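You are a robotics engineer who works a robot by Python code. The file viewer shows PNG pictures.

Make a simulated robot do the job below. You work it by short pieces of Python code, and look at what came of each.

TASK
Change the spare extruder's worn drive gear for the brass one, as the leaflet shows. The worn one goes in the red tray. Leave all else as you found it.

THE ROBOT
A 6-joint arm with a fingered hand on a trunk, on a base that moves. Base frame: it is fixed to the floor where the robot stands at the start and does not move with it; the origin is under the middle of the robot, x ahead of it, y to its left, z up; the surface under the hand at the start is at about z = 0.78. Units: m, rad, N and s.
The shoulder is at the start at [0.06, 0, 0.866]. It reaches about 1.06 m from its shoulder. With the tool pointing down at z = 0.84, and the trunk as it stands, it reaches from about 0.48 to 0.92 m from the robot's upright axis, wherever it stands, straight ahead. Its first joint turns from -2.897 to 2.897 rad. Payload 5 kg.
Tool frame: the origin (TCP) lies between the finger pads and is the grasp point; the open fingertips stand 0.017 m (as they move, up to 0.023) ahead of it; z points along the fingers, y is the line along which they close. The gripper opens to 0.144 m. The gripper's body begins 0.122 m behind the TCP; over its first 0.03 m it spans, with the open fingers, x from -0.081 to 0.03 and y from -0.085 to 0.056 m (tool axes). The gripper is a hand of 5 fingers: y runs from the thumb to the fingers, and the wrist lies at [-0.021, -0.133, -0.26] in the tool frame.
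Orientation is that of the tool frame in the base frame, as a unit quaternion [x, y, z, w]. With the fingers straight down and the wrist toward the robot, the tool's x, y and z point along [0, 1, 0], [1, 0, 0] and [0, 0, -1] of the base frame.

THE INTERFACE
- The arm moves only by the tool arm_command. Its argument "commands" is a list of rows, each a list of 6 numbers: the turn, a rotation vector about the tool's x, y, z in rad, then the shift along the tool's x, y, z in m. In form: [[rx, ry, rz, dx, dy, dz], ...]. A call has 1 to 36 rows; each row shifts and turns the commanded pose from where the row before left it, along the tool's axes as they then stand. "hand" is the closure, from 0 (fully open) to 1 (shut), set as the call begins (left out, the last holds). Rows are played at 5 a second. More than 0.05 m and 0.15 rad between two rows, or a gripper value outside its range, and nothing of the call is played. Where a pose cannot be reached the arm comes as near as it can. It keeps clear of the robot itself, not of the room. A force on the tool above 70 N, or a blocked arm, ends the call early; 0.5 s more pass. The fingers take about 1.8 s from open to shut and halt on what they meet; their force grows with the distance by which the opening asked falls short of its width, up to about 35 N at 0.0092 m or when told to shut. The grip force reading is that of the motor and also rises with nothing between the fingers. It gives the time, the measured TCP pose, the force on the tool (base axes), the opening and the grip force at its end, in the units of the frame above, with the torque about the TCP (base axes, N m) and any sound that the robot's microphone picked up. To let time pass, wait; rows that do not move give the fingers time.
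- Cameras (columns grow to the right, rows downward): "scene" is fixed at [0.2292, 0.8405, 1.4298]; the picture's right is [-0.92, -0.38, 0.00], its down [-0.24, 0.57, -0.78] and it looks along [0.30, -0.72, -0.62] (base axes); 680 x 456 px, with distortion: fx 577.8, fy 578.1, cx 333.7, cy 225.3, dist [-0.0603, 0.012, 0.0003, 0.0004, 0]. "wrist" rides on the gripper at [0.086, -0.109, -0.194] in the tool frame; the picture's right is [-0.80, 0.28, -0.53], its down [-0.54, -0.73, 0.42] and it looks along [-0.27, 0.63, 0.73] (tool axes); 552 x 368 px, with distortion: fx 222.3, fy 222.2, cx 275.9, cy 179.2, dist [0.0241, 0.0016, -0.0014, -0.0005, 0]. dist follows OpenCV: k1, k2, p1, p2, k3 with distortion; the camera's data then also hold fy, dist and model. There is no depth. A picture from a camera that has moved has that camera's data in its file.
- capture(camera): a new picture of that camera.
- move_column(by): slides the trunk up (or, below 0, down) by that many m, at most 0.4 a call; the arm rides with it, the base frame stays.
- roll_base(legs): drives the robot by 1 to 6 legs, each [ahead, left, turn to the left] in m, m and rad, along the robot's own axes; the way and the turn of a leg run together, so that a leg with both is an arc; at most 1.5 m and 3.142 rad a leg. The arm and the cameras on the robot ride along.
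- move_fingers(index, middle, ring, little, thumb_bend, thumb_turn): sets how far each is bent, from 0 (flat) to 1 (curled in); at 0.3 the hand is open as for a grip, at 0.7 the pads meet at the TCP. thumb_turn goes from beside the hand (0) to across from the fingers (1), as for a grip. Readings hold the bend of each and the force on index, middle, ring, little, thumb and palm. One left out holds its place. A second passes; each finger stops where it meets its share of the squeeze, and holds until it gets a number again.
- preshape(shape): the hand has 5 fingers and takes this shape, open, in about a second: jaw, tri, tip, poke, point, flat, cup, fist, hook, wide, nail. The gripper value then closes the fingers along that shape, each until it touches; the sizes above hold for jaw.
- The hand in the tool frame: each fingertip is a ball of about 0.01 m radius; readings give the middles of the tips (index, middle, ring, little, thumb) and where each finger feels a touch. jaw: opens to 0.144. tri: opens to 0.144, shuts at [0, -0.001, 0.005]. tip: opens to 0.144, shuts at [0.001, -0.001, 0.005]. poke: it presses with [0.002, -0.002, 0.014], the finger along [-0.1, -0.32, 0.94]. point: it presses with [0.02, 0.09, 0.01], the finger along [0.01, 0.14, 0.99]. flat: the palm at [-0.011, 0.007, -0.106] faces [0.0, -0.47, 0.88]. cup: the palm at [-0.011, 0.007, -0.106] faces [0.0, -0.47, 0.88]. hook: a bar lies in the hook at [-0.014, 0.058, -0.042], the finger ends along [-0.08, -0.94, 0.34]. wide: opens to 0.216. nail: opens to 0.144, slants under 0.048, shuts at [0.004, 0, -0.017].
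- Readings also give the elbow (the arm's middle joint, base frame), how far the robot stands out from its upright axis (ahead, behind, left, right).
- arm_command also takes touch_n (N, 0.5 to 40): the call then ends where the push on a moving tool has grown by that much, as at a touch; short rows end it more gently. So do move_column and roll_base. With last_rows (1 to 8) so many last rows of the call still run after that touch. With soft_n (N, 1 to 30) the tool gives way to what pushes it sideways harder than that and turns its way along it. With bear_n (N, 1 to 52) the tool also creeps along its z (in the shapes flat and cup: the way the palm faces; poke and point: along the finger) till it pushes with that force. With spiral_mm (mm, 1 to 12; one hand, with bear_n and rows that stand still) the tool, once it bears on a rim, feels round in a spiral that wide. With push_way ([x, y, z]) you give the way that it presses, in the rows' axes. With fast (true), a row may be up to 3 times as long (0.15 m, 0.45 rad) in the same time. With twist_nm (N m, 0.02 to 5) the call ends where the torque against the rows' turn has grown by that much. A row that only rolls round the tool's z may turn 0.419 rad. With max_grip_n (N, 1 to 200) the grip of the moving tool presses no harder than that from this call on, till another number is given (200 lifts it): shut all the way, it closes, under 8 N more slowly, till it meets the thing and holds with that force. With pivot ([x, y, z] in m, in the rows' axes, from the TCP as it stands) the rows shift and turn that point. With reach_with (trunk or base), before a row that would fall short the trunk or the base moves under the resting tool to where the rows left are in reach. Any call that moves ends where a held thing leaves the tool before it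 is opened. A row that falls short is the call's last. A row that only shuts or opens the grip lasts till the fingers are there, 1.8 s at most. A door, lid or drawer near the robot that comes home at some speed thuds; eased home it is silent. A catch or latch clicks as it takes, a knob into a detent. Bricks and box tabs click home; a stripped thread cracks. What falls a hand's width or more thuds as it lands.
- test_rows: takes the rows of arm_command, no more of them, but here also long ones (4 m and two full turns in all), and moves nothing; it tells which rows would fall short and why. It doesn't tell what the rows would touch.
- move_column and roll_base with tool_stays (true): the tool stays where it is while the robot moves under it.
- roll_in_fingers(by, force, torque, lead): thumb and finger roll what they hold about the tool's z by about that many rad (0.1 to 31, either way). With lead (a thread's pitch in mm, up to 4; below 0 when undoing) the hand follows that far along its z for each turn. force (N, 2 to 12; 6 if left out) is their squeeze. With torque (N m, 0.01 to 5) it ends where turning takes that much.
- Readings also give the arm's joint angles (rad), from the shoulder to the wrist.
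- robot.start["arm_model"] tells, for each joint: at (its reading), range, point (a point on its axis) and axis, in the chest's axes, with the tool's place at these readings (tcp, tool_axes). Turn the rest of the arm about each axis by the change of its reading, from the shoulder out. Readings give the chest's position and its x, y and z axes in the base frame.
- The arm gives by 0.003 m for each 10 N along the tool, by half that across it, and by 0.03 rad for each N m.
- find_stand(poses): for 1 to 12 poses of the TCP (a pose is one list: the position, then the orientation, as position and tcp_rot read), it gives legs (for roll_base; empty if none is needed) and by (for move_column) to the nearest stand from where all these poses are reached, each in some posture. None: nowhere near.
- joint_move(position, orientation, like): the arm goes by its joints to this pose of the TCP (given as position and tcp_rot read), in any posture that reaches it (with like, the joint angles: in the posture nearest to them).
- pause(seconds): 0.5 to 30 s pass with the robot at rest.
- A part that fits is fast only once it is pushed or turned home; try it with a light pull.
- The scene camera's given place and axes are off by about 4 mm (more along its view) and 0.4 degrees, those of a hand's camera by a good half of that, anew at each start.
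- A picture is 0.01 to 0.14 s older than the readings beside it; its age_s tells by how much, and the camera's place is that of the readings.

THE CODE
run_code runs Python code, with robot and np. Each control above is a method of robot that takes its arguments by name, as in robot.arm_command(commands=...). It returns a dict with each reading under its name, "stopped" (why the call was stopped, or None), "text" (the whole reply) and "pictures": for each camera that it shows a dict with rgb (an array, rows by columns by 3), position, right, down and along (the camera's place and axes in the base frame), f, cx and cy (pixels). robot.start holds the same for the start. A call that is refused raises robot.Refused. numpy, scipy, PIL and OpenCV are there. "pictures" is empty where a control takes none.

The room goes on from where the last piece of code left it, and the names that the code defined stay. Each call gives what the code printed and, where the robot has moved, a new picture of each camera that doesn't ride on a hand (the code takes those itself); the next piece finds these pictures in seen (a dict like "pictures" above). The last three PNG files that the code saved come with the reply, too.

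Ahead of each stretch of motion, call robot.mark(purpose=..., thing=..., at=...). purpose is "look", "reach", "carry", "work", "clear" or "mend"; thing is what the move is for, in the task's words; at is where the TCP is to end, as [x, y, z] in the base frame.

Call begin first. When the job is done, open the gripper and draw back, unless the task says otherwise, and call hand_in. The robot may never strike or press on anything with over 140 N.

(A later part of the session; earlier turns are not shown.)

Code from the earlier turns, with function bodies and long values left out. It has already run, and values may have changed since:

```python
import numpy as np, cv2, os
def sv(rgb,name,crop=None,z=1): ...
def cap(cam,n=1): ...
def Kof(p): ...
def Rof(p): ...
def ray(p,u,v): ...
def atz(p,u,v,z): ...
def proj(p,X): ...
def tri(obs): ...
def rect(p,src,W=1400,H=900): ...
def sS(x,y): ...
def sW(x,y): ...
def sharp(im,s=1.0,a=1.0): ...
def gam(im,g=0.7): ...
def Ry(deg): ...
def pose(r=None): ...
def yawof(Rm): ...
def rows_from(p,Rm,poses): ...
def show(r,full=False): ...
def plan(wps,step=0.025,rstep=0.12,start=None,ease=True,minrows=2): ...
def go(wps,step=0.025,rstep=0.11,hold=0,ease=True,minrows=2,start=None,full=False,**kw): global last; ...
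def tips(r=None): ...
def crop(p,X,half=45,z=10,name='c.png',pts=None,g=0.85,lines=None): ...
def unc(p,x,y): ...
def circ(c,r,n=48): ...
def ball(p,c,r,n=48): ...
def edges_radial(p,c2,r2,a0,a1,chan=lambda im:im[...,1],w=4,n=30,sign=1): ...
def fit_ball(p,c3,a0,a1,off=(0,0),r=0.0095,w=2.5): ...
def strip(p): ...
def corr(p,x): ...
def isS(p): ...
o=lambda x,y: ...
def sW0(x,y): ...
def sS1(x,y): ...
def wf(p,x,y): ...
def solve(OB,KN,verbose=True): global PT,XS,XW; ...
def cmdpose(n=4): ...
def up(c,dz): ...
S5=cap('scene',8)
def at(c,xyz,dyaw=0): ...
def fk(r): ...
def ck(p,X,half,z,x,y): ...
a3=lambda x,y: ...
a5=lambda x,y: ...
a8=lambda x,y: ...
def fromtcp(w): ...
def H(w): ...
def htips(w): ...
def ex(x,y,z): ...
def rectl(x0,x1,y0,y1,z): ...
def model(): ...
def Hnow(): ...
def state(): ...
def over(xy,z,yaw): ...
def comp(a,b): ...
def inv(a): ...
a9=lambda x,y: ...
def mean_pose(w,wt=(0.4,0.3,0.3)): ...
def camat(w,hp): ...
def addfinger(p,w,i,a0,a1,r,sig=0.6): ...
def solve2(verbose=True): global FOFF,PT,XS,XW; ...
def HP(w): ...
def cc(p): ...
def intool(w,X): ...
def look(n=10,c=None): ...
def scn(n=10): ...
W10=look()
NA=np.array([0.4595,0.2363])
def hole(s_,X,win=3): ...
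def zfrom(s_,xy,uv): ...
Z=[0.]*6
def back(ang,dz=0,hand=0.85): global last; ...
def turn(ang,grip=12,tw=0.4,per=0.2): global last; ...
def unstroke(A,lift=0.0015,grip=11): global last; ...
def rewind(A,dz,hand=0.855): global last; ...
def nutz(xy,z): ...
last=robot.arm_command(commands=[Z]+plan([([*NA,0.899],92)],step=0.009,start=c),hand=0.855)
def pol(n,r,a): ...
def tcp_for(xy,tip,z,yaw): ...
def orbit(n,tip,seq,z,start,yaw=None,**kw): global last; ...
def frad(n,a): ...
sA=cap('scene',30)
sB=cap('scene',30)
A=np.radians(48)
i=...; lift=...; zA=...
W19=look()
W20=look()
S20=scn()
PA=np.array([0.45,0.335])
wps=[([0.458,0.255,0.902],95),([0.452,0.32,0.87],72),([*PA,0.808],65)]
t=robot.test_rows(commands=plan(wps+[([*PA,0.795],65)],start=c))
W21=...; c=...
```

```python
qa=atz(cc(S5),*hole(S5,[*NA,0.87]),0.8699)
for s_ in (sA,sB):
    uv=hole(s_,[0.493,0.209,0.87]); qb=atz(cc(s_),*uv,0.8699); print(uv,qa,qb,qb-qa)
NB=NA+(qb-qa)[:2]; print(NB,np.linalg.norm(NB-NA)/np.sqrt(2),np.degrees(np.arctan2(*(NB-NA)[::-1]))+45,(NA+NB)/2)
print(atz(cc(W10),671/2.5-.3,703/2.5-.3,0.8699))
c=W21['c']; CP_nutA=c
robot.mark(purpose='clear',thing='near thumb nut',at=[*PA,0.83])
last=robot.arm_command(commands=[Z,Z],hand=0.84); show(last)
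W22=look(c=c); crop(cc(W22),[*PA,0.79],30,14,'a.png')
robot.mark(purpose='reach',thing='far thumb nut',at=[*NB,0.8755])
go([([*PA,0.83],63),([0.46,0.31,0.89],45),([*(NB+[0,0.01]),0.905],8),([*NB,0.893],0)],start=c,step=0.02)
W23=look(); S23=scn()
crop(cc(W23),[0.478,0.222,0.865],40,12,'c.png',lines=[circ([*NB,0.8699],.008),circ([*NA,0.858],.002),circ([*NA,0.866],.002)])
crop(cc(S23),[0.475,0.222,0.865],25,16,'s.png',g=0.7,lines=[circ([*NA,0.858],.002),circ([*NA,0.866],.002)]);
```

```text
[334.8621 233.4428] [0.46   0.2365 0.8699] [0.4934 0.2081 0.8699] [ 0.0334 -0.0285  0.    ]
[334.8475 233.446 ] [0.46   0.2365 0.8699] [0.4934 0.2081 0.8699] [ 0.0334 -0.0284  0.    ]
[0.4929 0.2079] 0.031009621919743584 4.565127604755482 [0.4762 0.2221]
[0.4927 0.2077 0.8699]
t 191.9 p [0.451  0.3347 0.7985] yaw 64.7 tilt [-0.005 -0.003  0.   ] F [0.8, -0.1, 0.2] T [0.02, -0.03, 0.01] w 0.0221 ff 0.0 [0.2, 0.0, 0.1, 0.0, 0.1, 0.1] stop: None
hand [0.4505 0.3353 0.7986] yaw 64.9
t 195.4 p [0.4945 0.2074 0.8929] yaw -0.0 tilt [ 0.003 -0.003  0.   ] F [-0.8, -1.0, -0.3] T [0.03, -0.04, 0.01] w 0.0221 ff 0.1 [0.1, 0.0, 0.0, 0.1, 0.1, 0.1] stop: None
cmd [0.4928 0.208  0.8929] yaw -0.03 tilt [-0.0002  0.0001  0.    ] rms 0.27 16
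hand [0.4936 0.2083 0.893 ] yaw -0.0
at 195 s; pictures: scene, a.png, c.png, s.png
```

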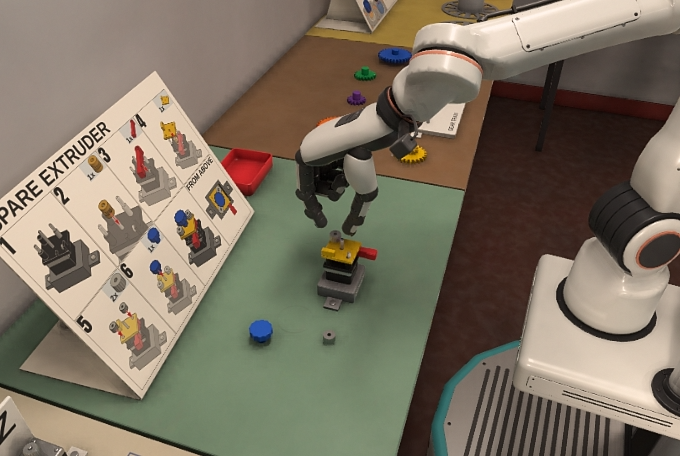

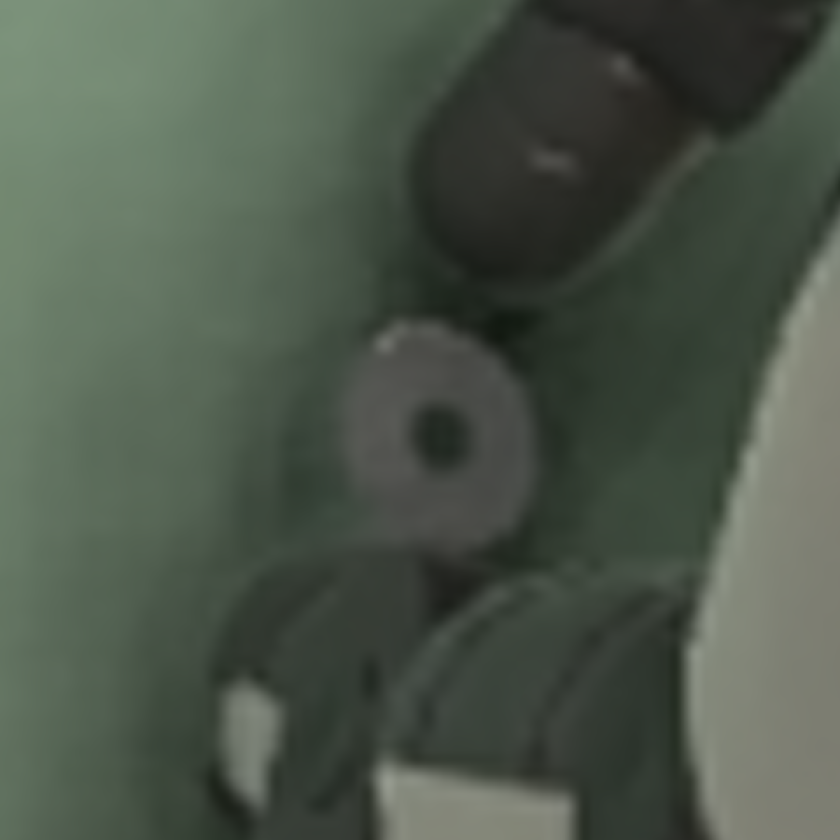

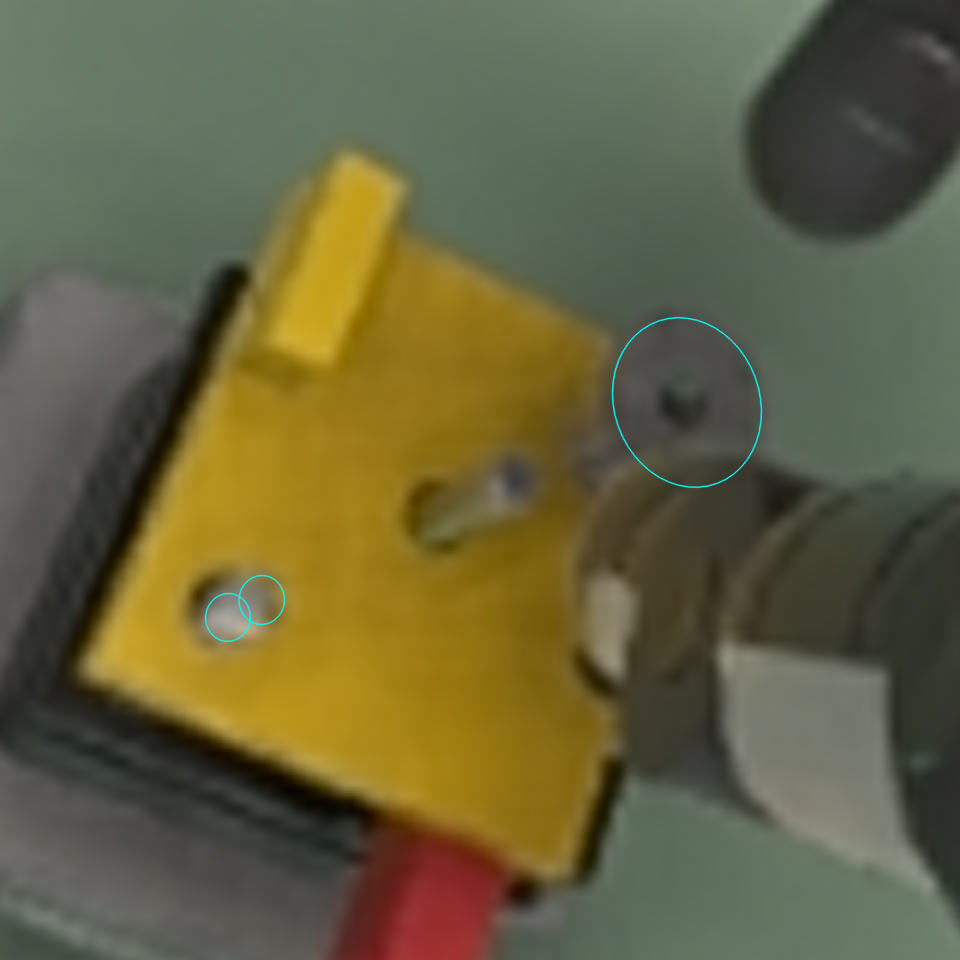

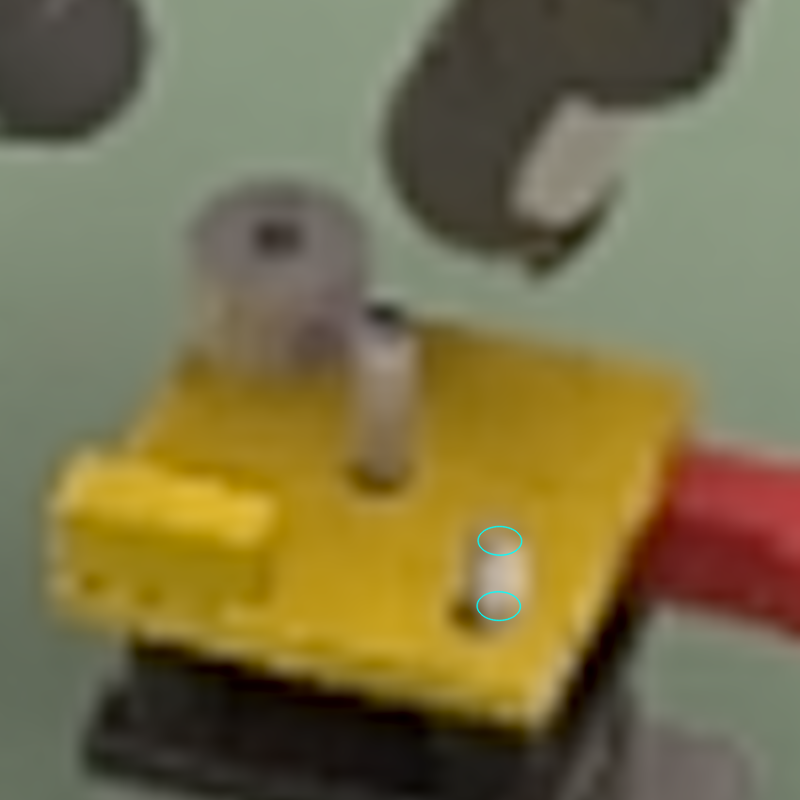

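```python
E=np.array([0.4762,0.2221,0]); EY=4.5
c=W23['c']
go([([*NB,0.8757],-2)],start=c,step=0.004,touch_n=3)
W24=look(); crop(cc(W24),[*NB,0.868],30,14,'c.png',lines=[circ([*NB,0.8699],.008)])
robot.mark(purpose='work',thing='far thumb nut',at=[*NB,0.879])
A=np.radians(104)
def stroke(A,dz=0,grip=11,tw=0.5,per=0.31,tail=[],pre=1):
    global last
    n=int(np.ceil(abs(A)/per))
    last=robot.arm_command(commands=[Z]*pre+[[0,0,A/n,0,0,0]]*n+tail,hand=1.0,max_grip_n=grip,twist_nm=tw)
    print('t',last['time_s'],'F',last.get('mean force',last['contact_force']),'T',last['torque'],'w',last['width'],'yaw %.0f'%yawof(pose()[1]),[t for t in last.get('touch',[]) if t],last.get('heard'),last['stopped'])
zB=nutz(NB,0.87)
stroke(-A,grip=14,pre=2,per=0.25)
if not last['stopped']:
    rewind(A,-0.0001); zB=nutz(NB,zB)
    stroke(-A)
    rewind(A,-0.0001); zB=nutz(NB,zB)
```

```text
t 197.0 p [0.4932 0.2077 0.874 ] yaw -2.1 tilt [-0.001  0.001  0.   ] F [0.3, 0.3, 0.2] T [-0.03, -0.01, -0.03] w 0.0221 ff 0.0 [0.1, 0.0, 0.1, 0.0, 0.2, 0.0] stop: None
cmd [0.4929 0.208  0.8756] yaw -1.99 tilt [ 0.0002  0.0003 -0.    ] rms 0.26 16
hand [0.4936 0.2079 0.8753] yaw -2.0
   nut [334.7665 233.4346] 0.86993
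t 200.3 F [-1.7, -0.4, 0.6] T [0.01, 0.04, -0.06] w 0.0115 yaw 102 [[0.0011, 0.0093, 0.0057], [0.0013, -0.0091, 0.005]] None None
   nut [334.9161 233.9378] 0.86894
t 207.0 F [5.9, -2.2, -0.1] T [0.03, -0.08, -0.01] w 0.009 yaw 102 [[0.0034, 0.0094, 0.0051], [-0.002, -0.0065, 0.0043]] None None
   nut [334.6348 233.2673] 0.87026
at 211 s; pictures: scene, c.png
```

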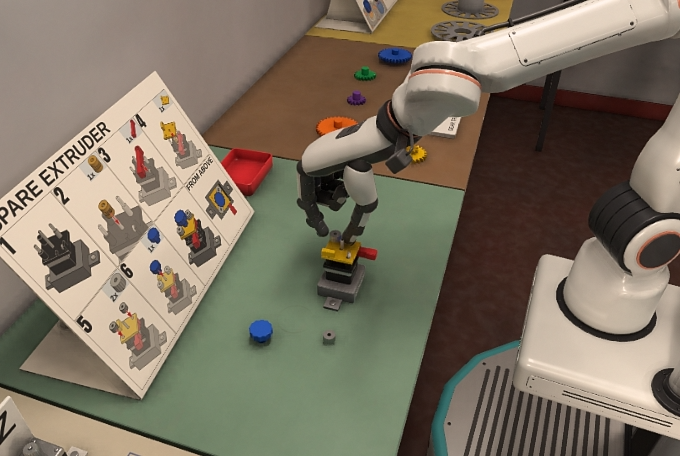

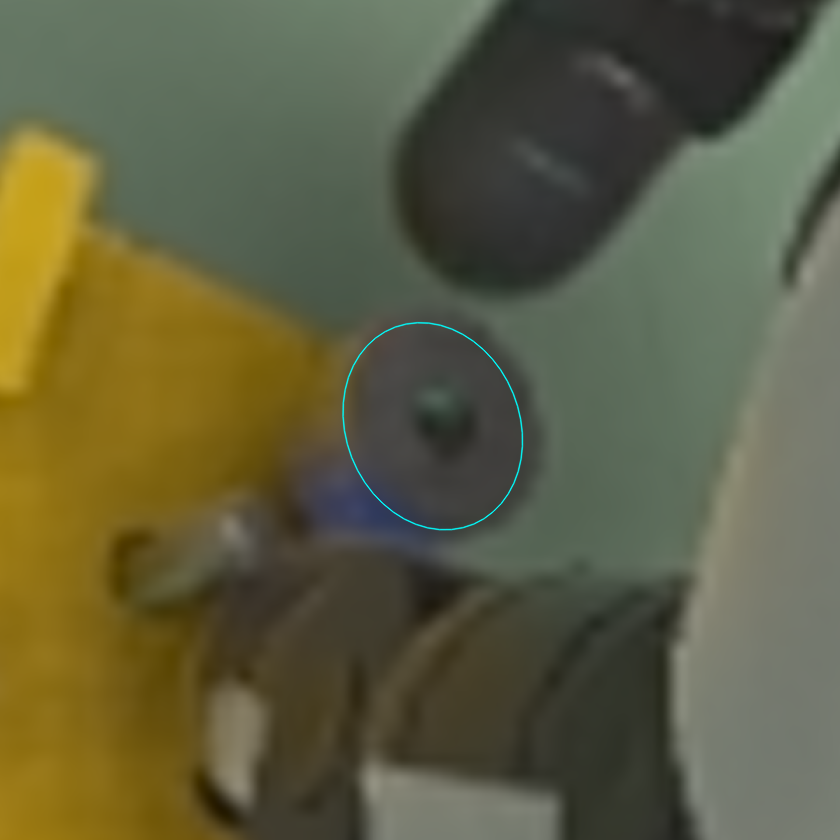

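```python
show(last,True)
W25=look(); S25=scn(20); crop(cc(W25),[*NB,0.868],30,14,'c.png',lines=[circ([*NB,0.8699],.008)])
sv(np.hstack([crop(cc(x),[*NB,0.866],16,20,None,g=0.7) for x in (S23,S25)]),'s.png')
```

```text
t 211.1 p [0.4929 0.2079 0.8752] yaw -2.1 tilt [ 0.004 -0.001  0.   ] F [-0.1, -0.1, -0.8] T [0.0, -0.01, 0.02] w 0.0239 ff 0.0 [0.0, 0.0, 0.0, 0.0, 0.0, 0.0] stop: None
time_s: 211.1
position: [0.4929, 0.2079, 0.8752]
tcp_rot: [0.72, 0.694, 0.002, -0.001]
contact_force: [-0.1, -0.1, -0.8]
torque: [0.0, -0.01, 0.02]
width: 0.0239
finger_force: 0.0
shape: tip
bend: [0.63, 0.93, 0.95, 0.96, 0.63, 1.0]
finger forces: [0.0, 0.0, 0.0, 0.0, 0.0, 0.0]
fingertips: [[0.0012, 0.0217, 0.0053], [-0.0119, -0.0053, -0.0672], [-0.035, -0.0105, -0.0792], [-0.0516, -0.0106, -0.0877], [-0.0008, -0.0219, 0.0044]]
joint angles: [-0.567, -0.253, 0.0, 2.121, -0.744, 0.909, 0.635]
elbow: [0.017, -0.028, 1.2204]
joints allow a turn about the tool's z of: [3.491, -2.443]
trunk travel left (down, up): [-0.275, 0.315]
robot x, y, heading: [-0.0011, 0.0001, 0.002]
stands out: [0.553, 0.319, 0.319, 0.319]
chest position: [-0.0003, 0.0008, 0.866]
chest axes: [[1.0, -0.0001, -0.0003], [0.0001, 1.0, -0.0008], [0.0003, 0.0008, 1.0]]
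cmd [0.4928 0.208  0.8759] yaw -1.96 tilt [ 0.0001 -0.0001  0.    ] rms 0.26 16
hand [0.4926 0.208  0.8757] yaw -2.0
at 211 s; pictures: scene, c.png, s.png
```

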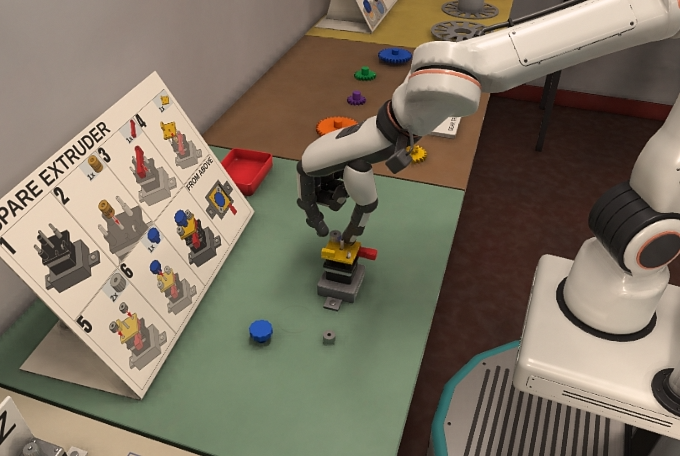

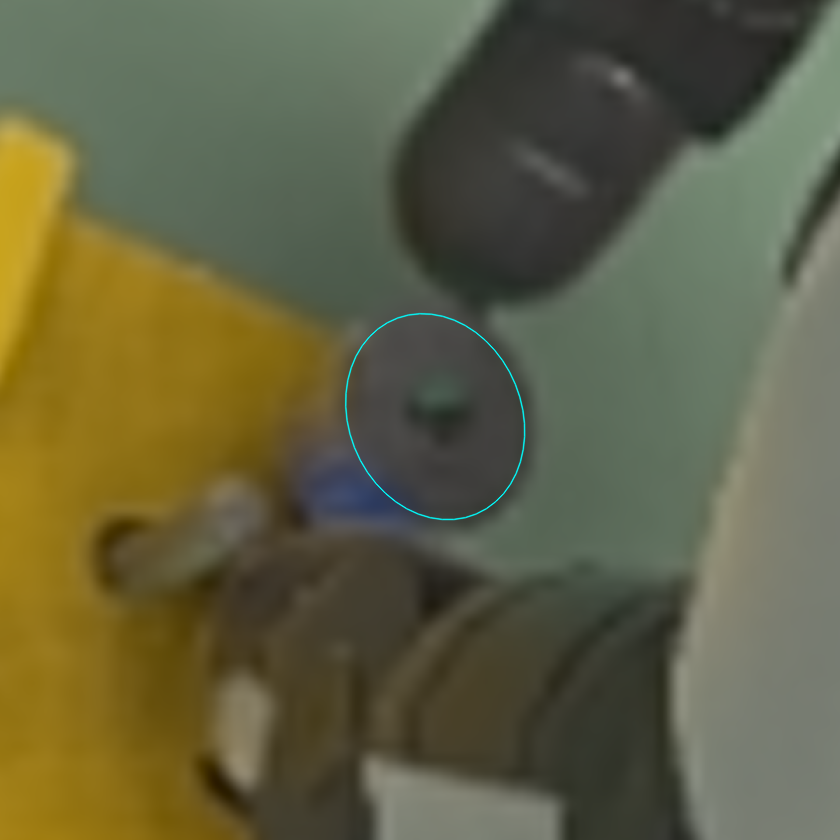

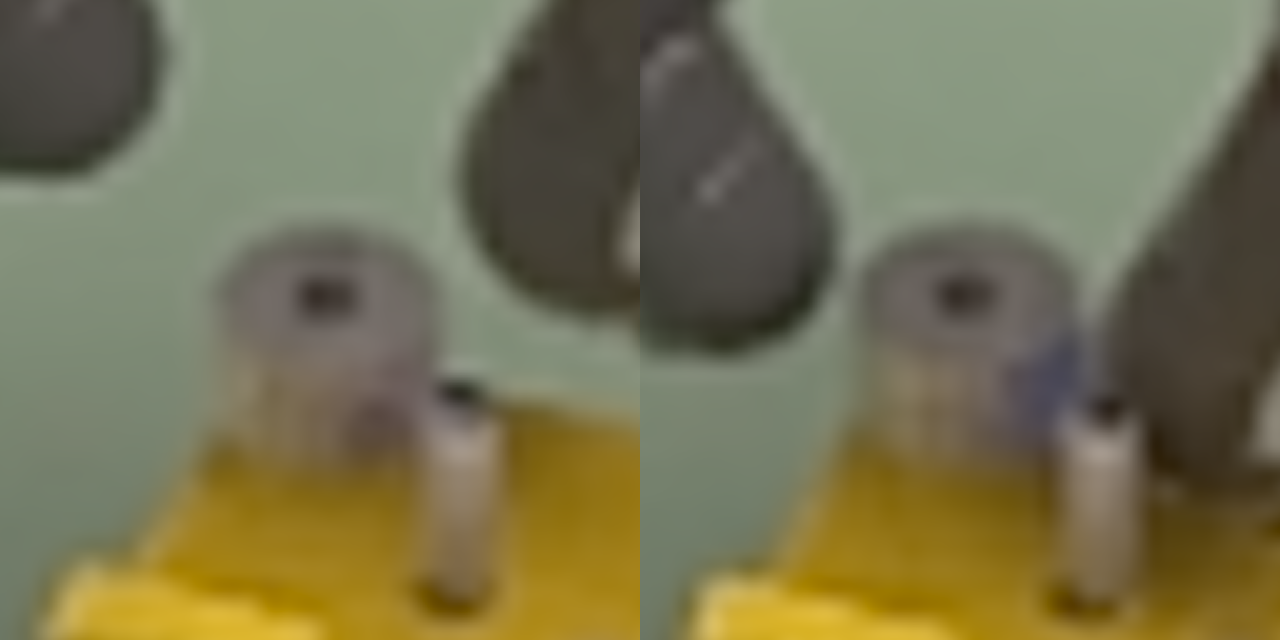

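```python
def prof(n):
    w=np.minimum(np.minimum(np.arange(1,n+1),np.arange(n,0,-1)),2.2); return w/w.sum()
def stroke(A,grip=11,tw=0.5,tail=[],pre=1,n=None,dz=0):
    global last
    n=n or int(np.ceil(abs(A)/0.22))
    last=robot.arm_command(commands=[Z]*pre+[[0,0,float(A*x),0,0,0] for x in prof(n)]+tail,hand=1.0,max_grip_n=grip,twist_nm=tw)
    print('t',last['time_s'],'F',last.get('mean force',last['contact_force']),'T',last['torque'],'w',last['width'],'yaw %.0f'%yawof(pose()[1]),[t for t in last.get('touch',[]) if t],last.get('heard'),last['stopped'])
def rewind(A,dz=0,hand=0.845):
    global last
    n=int(np.ceil(abs(A)/0.26)); rows=[[0,0,float(A*x),0,0,0] for x in prof(n)]
    if dz: 
        a=np.sign(A)*min(0.14,abs(rows[0][2])); rows[1][2]+=rows[0][2]-a; rows[0]=[0,0,float(a),0,0,dz]
    last=robot.arm_command(commands=[Z]+rows,hand=hand)
A=np.radians(100)
for i in range(5):
    stroke(-A)
    if last['stopped']: break
    rewind(A,-0.00015); zB=nutz(NB,zB)
```

```text
t 214.7 F [-0.6, 1.3, -0.1] T [0.0, 0.01, -0.03] w 0.0143 yaw 98 [[0.0021, 0.008, 0.0047], [-0.0008, -0.0077, 0.0054]] None None
   nut [334.7    233.0322] 0.87072
t 221.1 F [1.6, 1.5, 1.2] T [-0.02, 0.02, 0.0] w 0.0118 yaw 98 [[0.0019, 0.0083, 0.0053], [0.001, -0.0091, 0.0046]] None None
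   nut [334.8895 232.9744] 0.87083
t 227.5 F [0.2, -2.9, -0.9] T [-0.04, -0.04, 0.0] w 0.0133 yaw 98 [[0.0, 0.0092, 0.0057], [0.0012, -0.0085, 0.0058]] None None
   nut [335.3535 232.7226] 0.87132
t 233.9 F [2.1, 0.9, 0.5] T [-0.06, 0.0, 0.0] w 0.0112 yaw 98 [[-0.0006, 0.0083, 0.0055], [0.0014, -0.0087, 0.0055]] None None
   nut [334.8354 232.6455] 0.87147
t 240.4 F [1.9, 1.5, 1.2] T [-0.03, -0.05, 0.02] w 0.0159 yaw 98 [[0.0013, 0.0091, 0.0054], [0.002, -0.0088, 0.0049]] None None
   nut [334.7914 232.5556] 0.87165
at 244 s; pictures: scene
```

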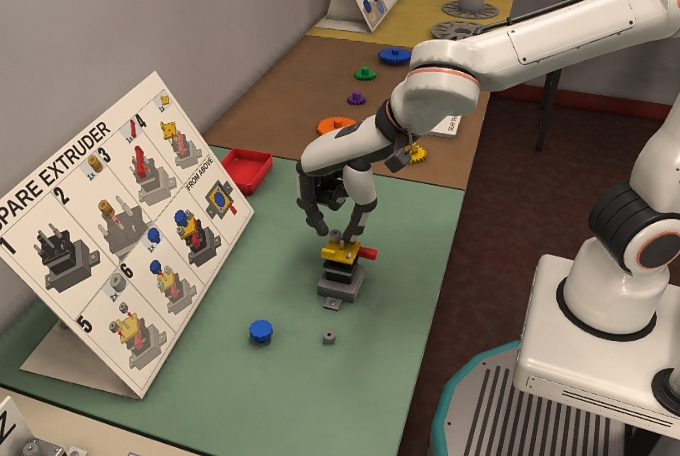

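```python
for i in range(12):
    test=zB>0.8727
    stroke(-A,tail=[[0,0,0,0,0,-0.003],Z,Z] if test else [])
    if last['stopped'] or (test and last['mean force'][2]>-0.8): break
    rewind(A,(0.003 if test else 0)-0.0001); zB=nutz(NB,zB)
print(i)
```

```text
t 247.6 F [0.8, -0.4, -0.1] T [-0.04, 0.0, -0.01] w 0.013 yaw 98 [[-0.0007, 0.0078, 0.0047], [0.0002, -0.0077, 0.004]] None None
   nut [334.5927 232.425 ] 0.8719
t 254.0 F [-1.3, -2.8, 0.2] T [0.01, 0.01, -0.01] w 0.0138 yaw 98 [[0.0007, 0.0079, 0.0047], [0.0017, -0.0085, 0.0039]] None None
   nut [334.7771 232.468 ] 0.87182
t 260.5 F [0.1, -3.0, -0.7] T [0.0, 0.01, -0.02] w 0.0139 yaw 98 [[0.0004, 0.0077, 0.0049], [0.0024, -0.0088, 0.0053]] None None
   nut [334.9142 232.247 ] 0.87225
t 266.7 F [1.2, -2.9, -0.2] T [0.01, 0.0, -0.01] w 0.0105 yaw 98 [[0.0011, 0.0084, 0.0055], [0.002, -0.0088, 0.0043]] None None
   nut [334.7978 232.2512] 0.87224
t 273.2 F [-1.2, -1.6, 0.9] T [-0.02, -0.01, -0.03] w 0.0121 yaw 98 [[0.0005, 0.0079, 0.0045], [0.0023, -0.0088, 0.0035]] None None
   nut [334.9349 232.2518] 0.87224
t 279.5 F [-0.2, -1.5, -0.5] T [0.0, 0.02, -0.06] w 0.011 yaw 98 [[0.0004, 0.0076, 0.0064], [0.001, -0.0087, 0.0043]] None None
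   nut [334.6587 231.9283] 0.87288
t 286.1 F [-1.42, -2.34, -4.24] T [0.0, 0.02, -0.02] w 0.0109 yaw 98 [[0.0013, 0.0075, 0.0064], [0.0021, -0.0087, 0.0045]] None None
   nut [334.9749 231.808 ] 0.87311
t 293.4 F [1.24, -0.93, -4.32] T [-0.01, -0.03, -0.02] w 0.0136 yaw 98 [[0.0014, 0.0081, 0.0047], [0.0009, -0.0092, 0.004]] None None
   nut [334.8568 231.7721] 0.87318
t 300.3 F [-0.02, -0.68, 0.06] T [-0.02, 0.0, 0.01] w 0.0122 yaw 98 [[-0.0002, 0.008, 0.0056], [0.0006, -0.0088, 0.0037]] None None
8
at 300 s; pictures: scene
```

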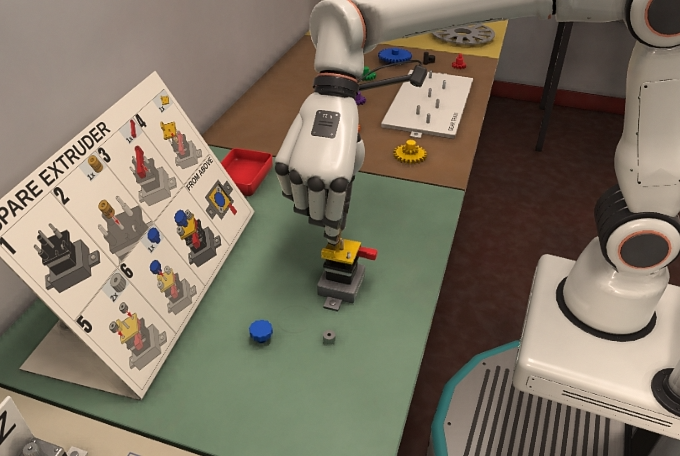

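```python
W26=look(); c=W26['c']; C_nutB=c; PB=np.array([0.44,0.11])
robot.mark(purpose='work',thing='far thumb nut',at=(c[0]+[0,0,0.016]).tolist())
go([up(c,0.016)],step=0.003,ease=False,start=c,touch_n=4); print(last.get('touch'),last.get('heard'))
if not last['stopped']:
    W27=look(); c=W27['c']
    wps=[([0.49,0.185,0.903],92),([0.45,0.12,0.865],70),([*PB,0.807],62)]
    t=robot.test_rows(commands=plan(wps+[([*PB,0.795],62)],start=c)); print(t['text'])
    sv(np.hstack([crop(cc(w),[*NB,0.878],30,12,None) for w in (W26,W27)]),'a.png')
    if 'every row is in reach' in t['text'] and last['finger forces'][0]>5:
        robot.mark(purpose='carry',thing='far thumb nut',at=[*PB,0.799])
        go(wps,start=c,step=0.02); print(last['joint angles'])
        c=cmdpose()
        go([up(c,-0.013)],step=0.0012,ease=False,start=c,touch_n=2.5); print(last.get('touch'))
        W28=look(); S28=scn()
        sv(W28['rgb'],'w.png',z=2)
        crop(cc(S28),[0.475,0.222,0.86],30,14,'s.png',g=0.7);
```

```text
cmd [0.4929 0.2079 0.8801] yaw 97.75 tilt [0.0001 0.0001 0.    ] rms 0.27 16
hand [0.4926 0.2084 0.8803] yaw 97.8
t 301.9 p [0.4939 0.2076 0.8977] yaw 97.7 tilt [-0.002  0.002 -0.   ] F [-0.4, -0.1, -0.3] T [0.01, -0.02, 0.01] w 0.0122 ff 10.5 [10.3, 0.1, 0.0, 0.0, 10.4, 0.0] stop: None
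[[0.0001, 0.008, 0.0064], None, None, None, [0.0018, -0.0088, 0.0047]] None
cmd [0.4929 0.2079 0.8965] yaw 97.75 tilt [-0.0002  0.0001 -0.    ] rms 0.27 16
hand [0.4933 0.2079 0.897 ] yaw 97.7
every row is in reach
fingertips at the last pose, as now bent (base frame): [[0.446, 0.124, 0.789], [0.449, 0.102, 0.878], [0.468, 0.088, 0.888], [0.482, 0.079, 0.896], [0.432, 0.095, 0.791]]
t 305.1 p [0.4414 0.1099 0.8066] yaw 62.1 tilt [ 0.002 -0.     0.   ] F [0.1, -0.2, -0.1] T [0.01, 0.02, -0.03] w 0.0122 ff 10.9 [10.4, 0.1, 0.0, 0.1, 10.3, 0.0] stop: None
[0.058, -0.239, 0.0, 2.281, 0.445, 1.107, -1.843]
cmd [0.44   0.1101 0.8069] yaw 61.99 tilt [0.0003 0.0002 0.    ] rms 0.28 16
t 307.5 p [0.439  0.1098 0.7982] yaw 62.1 tilt [0.004 0.001 0.   ] F [-0.5, 0.1, 1.3] T [0.01, -0.02, 0.02] w 0.0123 ff 11.2 [12.5, 0.1, 0.0, 0.0, 11.1, 0.1] stop: stopped in row 10: the force on the tool changed by as much as was asked; the commanded pose now lies on the row's line, as far along as the tool got
[[0.0001, 0.0091, 0.0065], None, None, None, [0.0008, -0.0086, 0.0034]]
cmd [0.44   0.1101 0.7976] yaw 61.99 tilt [0.0003 0.0005 0.    ] rms 0.27 16
hand [0.4399 0.1104 0.798 ] yaw 62.1
at 308 s; pictures: scene, a.png, w.png, s.png
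```

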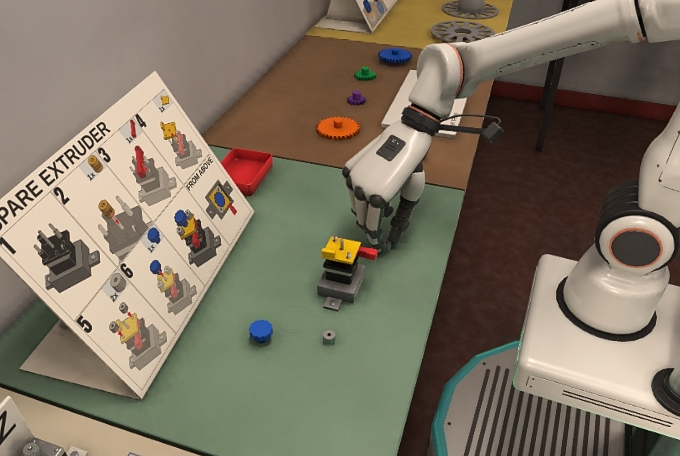

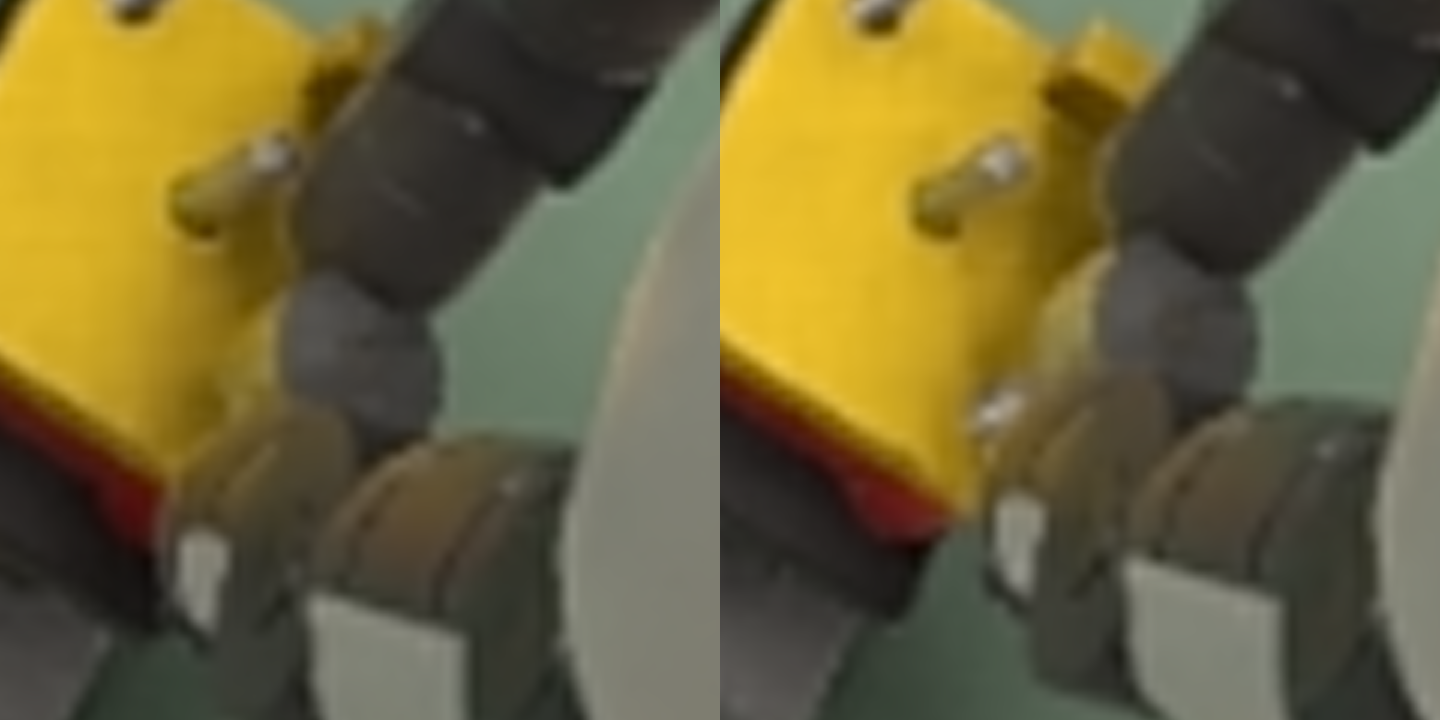

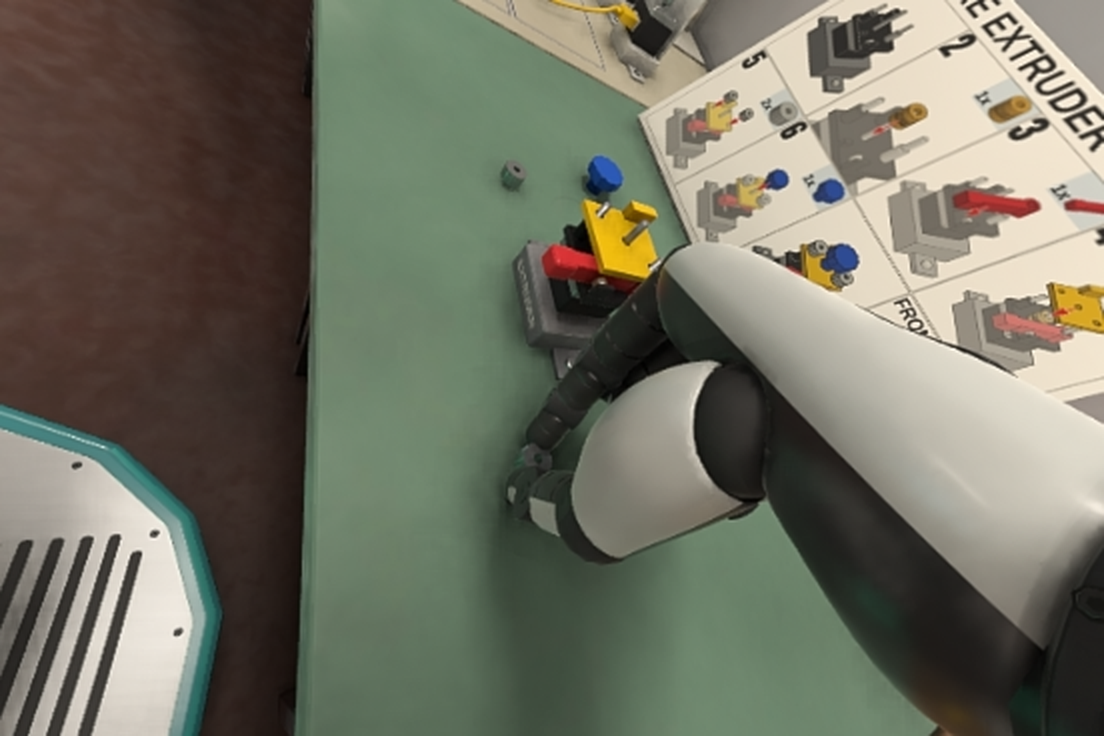

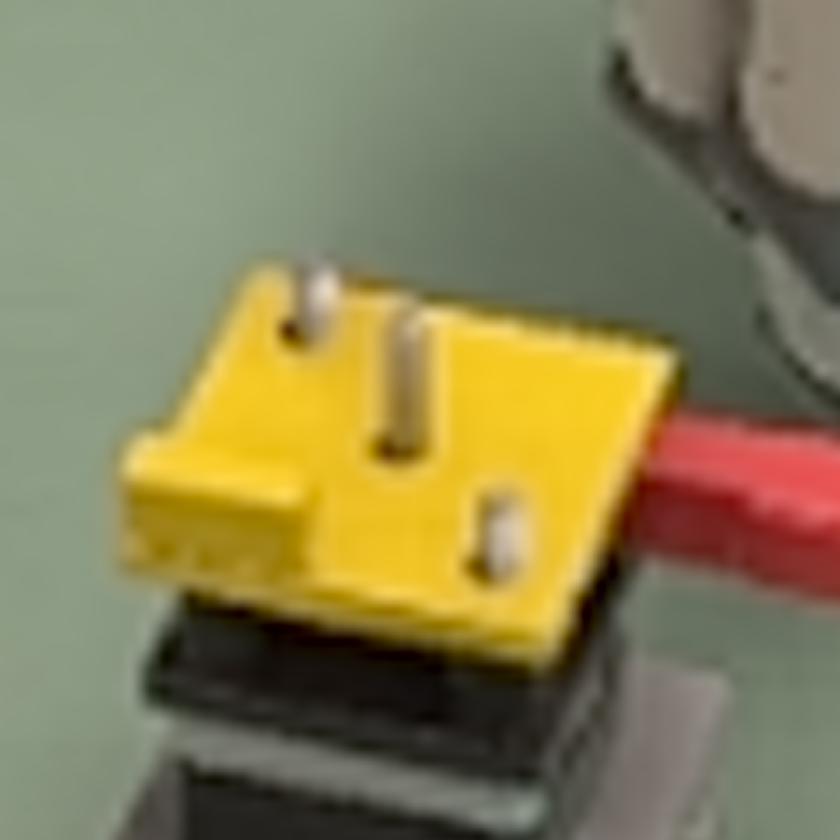

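```python
c=W28['c']; CP_nutB=c
robot.mark(purpose='clear',thing='far thumb nut',at=[*PB,0.83])
last=robot.arm_command(commands=[Z,Z],hand=0.84); show(last)
W29=look(c=c)
GC=ex(0,2,0.8616); YC=4.5
robot.mark(purpose='reach',thing='yellow cover',at=GC.tolist())
go([([*PB,0.84],58),([0.455,0.15,0.895],35),(GC+[0,-0.005,0.04],8),(GC+[0,0,0.03],YC)],start=c,step=0.02,hand=0.6)
W30=look(); S30=scn(20)
zc=0.8578
def covm(h=23.5,dx=0,dy=0):
    return [rectl(-h+dx,h+dx,-h+dy,h+dy,zc),rectl(-h+dx,h+dx,-h+dy,h+dy,zc-0.003),circ(ex(0,0,0.8755),.0025),circ([*NA,0.866],.002),circ([*NB,0.866],.002)]
crop(cc(W30),ex(0,0,0.86),40,13,'c.png',lines=covm())
crop(cc(S30),ex(0,0,0.86),28,16,'s.png',g=0.8,lines=covm()); crop(cc(W29),[*PB,0.79],25,14,'a.png');
```

```text
t 308.9 p [0.439  0.1099 0.798 ] yaw 62.1 tilt [0.004 0.001 0.   ] F [-0.1, -0.1, 0.9] T [0.01, -0.01, -0.05] w 0.025 ff 0.0 [1.1, 0.0, 0.0, 0.0, 0.1, 0.1] stop: None
hand [0.4399 0.1105 0.7979] yaw 62.1
t 312.9 p [0.4763 0.2243 0.8908] yaw 4.6 tilt [ 0.001 -0.001  0.   ] F [-0.1, -0.1, 0.7] T [-0.02, 0.0, -0.01] w 0.0575 ff 0.1 [0.0, 0.0, 0.0, 0.1, 0.1, 0.0] stop: None
cmd [0.4762 0.2241 0.8917] yaw 4.49 tilt [-0.0002 -0.0001 -0.    ] rms 0.26 16
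hand [0.4766 0.2247 0.8912] yaw 4.6
at 313 s; pictures: scene, c.png, s.png, a.png
```

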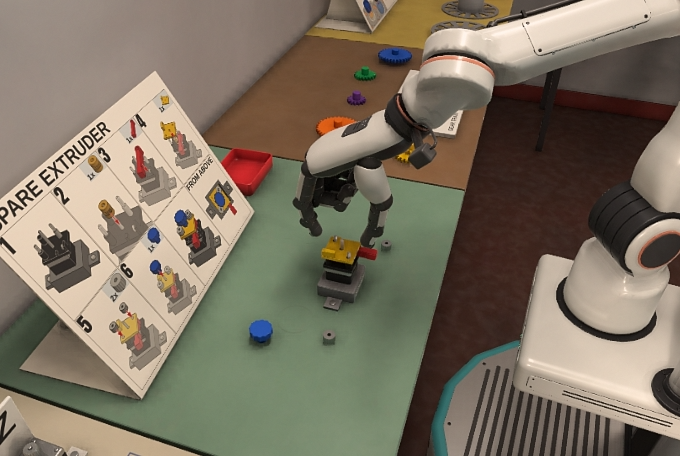

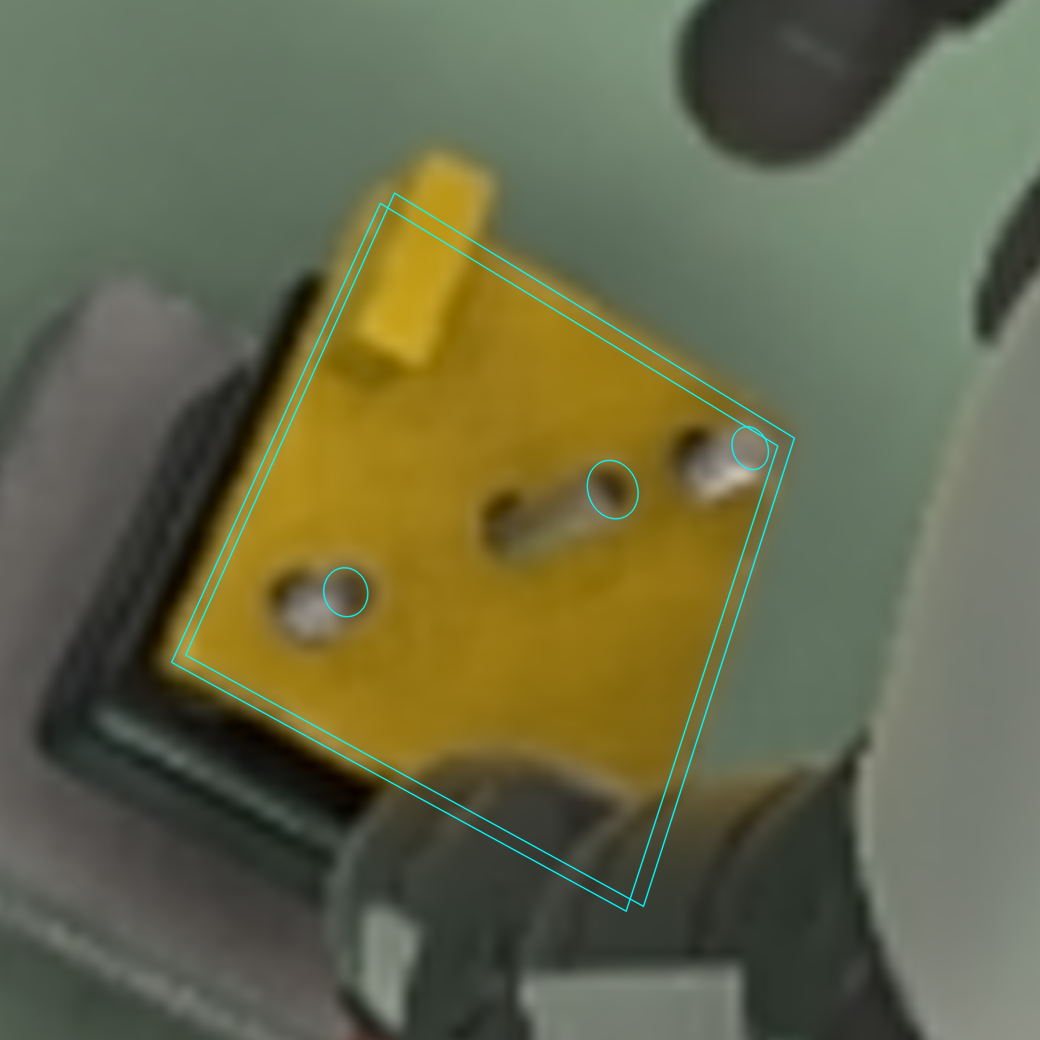

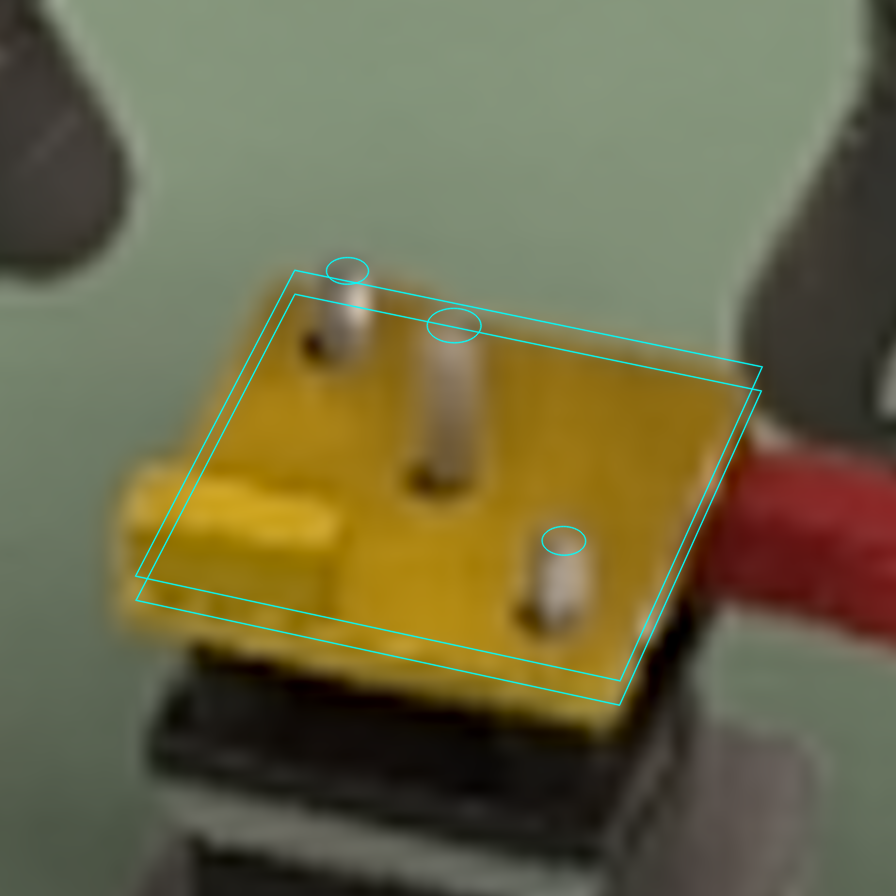

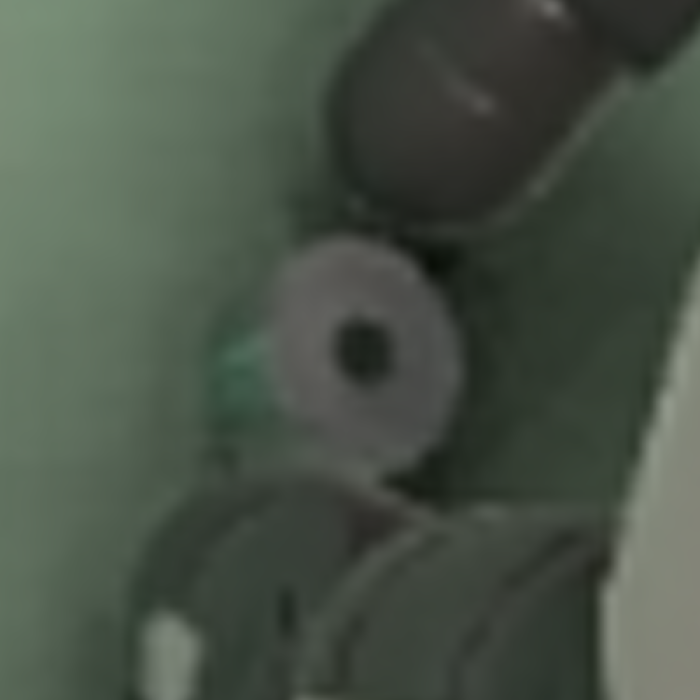

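```python
c=W30['c']; GC=ex(0.5,2.2,0.8616)
go([(GC,YC)],start=c,step=0.005,touch_n=3)
last=robot.arm_command(commands=[Z]*3,hand=1.0,max_grip_n=10); show(last); print(last['fingertips'],last.get('touch'),last.get('mean force'))
W31=look(); S31=scn(20); C_cov=W31['c']
crop(cc(W31),ex(0,0,0.86),40,13,'c.png')
crop(cc(S31),ex(0,0,0.86),35,13,'s.png',g=0.8);
```

```text
t 314.8 p [0.4764 0.2234 0.8619] yaw 4.6 tilt [ 0.001 -0.001  0.   ] F [0.0, 0.2, -0.4] T [0.02, 0.03, 0.01] w 0.0575 ff 0.1 [0.0, 0.1, 0.0, 0.0, 0.0, 0.0] stop: None
t 316.7 p [0.4777 0.224  0.8609] yaw 4.6 tilt [ 0.001 -0.001  0.   ] F [-0.5, -0.8, -0.3] T [0.01, 0.01, 0.0] w 0.0449 ff 10.3 [8.8, 0.0, 0.1, 0.0, 9.3, 0.0] stop: None
[[-0.0005, 0.0308, 0.0057], [-0.0119, -0.0063, -0.0797], [-0.0349, -0.0091, -0.0903], [-0.0524, -0.0091, -0.0982], [0.0002, -0.0322, 0.0038]] [[0.0005, 0.0225, 0.0048], None, None, None, [-0.0007, -0.0253, 0.0038]] [-0.32, 0.08, -0.11]
cmd [0.4766 0.2241 0.8616] yaw 4.51 tilt [-0.0005 -0.0001 -0.    ] rms 0.27 16
hand [0.4774 0.2244 0.861 ] yaw 4.6
at 317 s; pictures: scene, c.png, s.png
```

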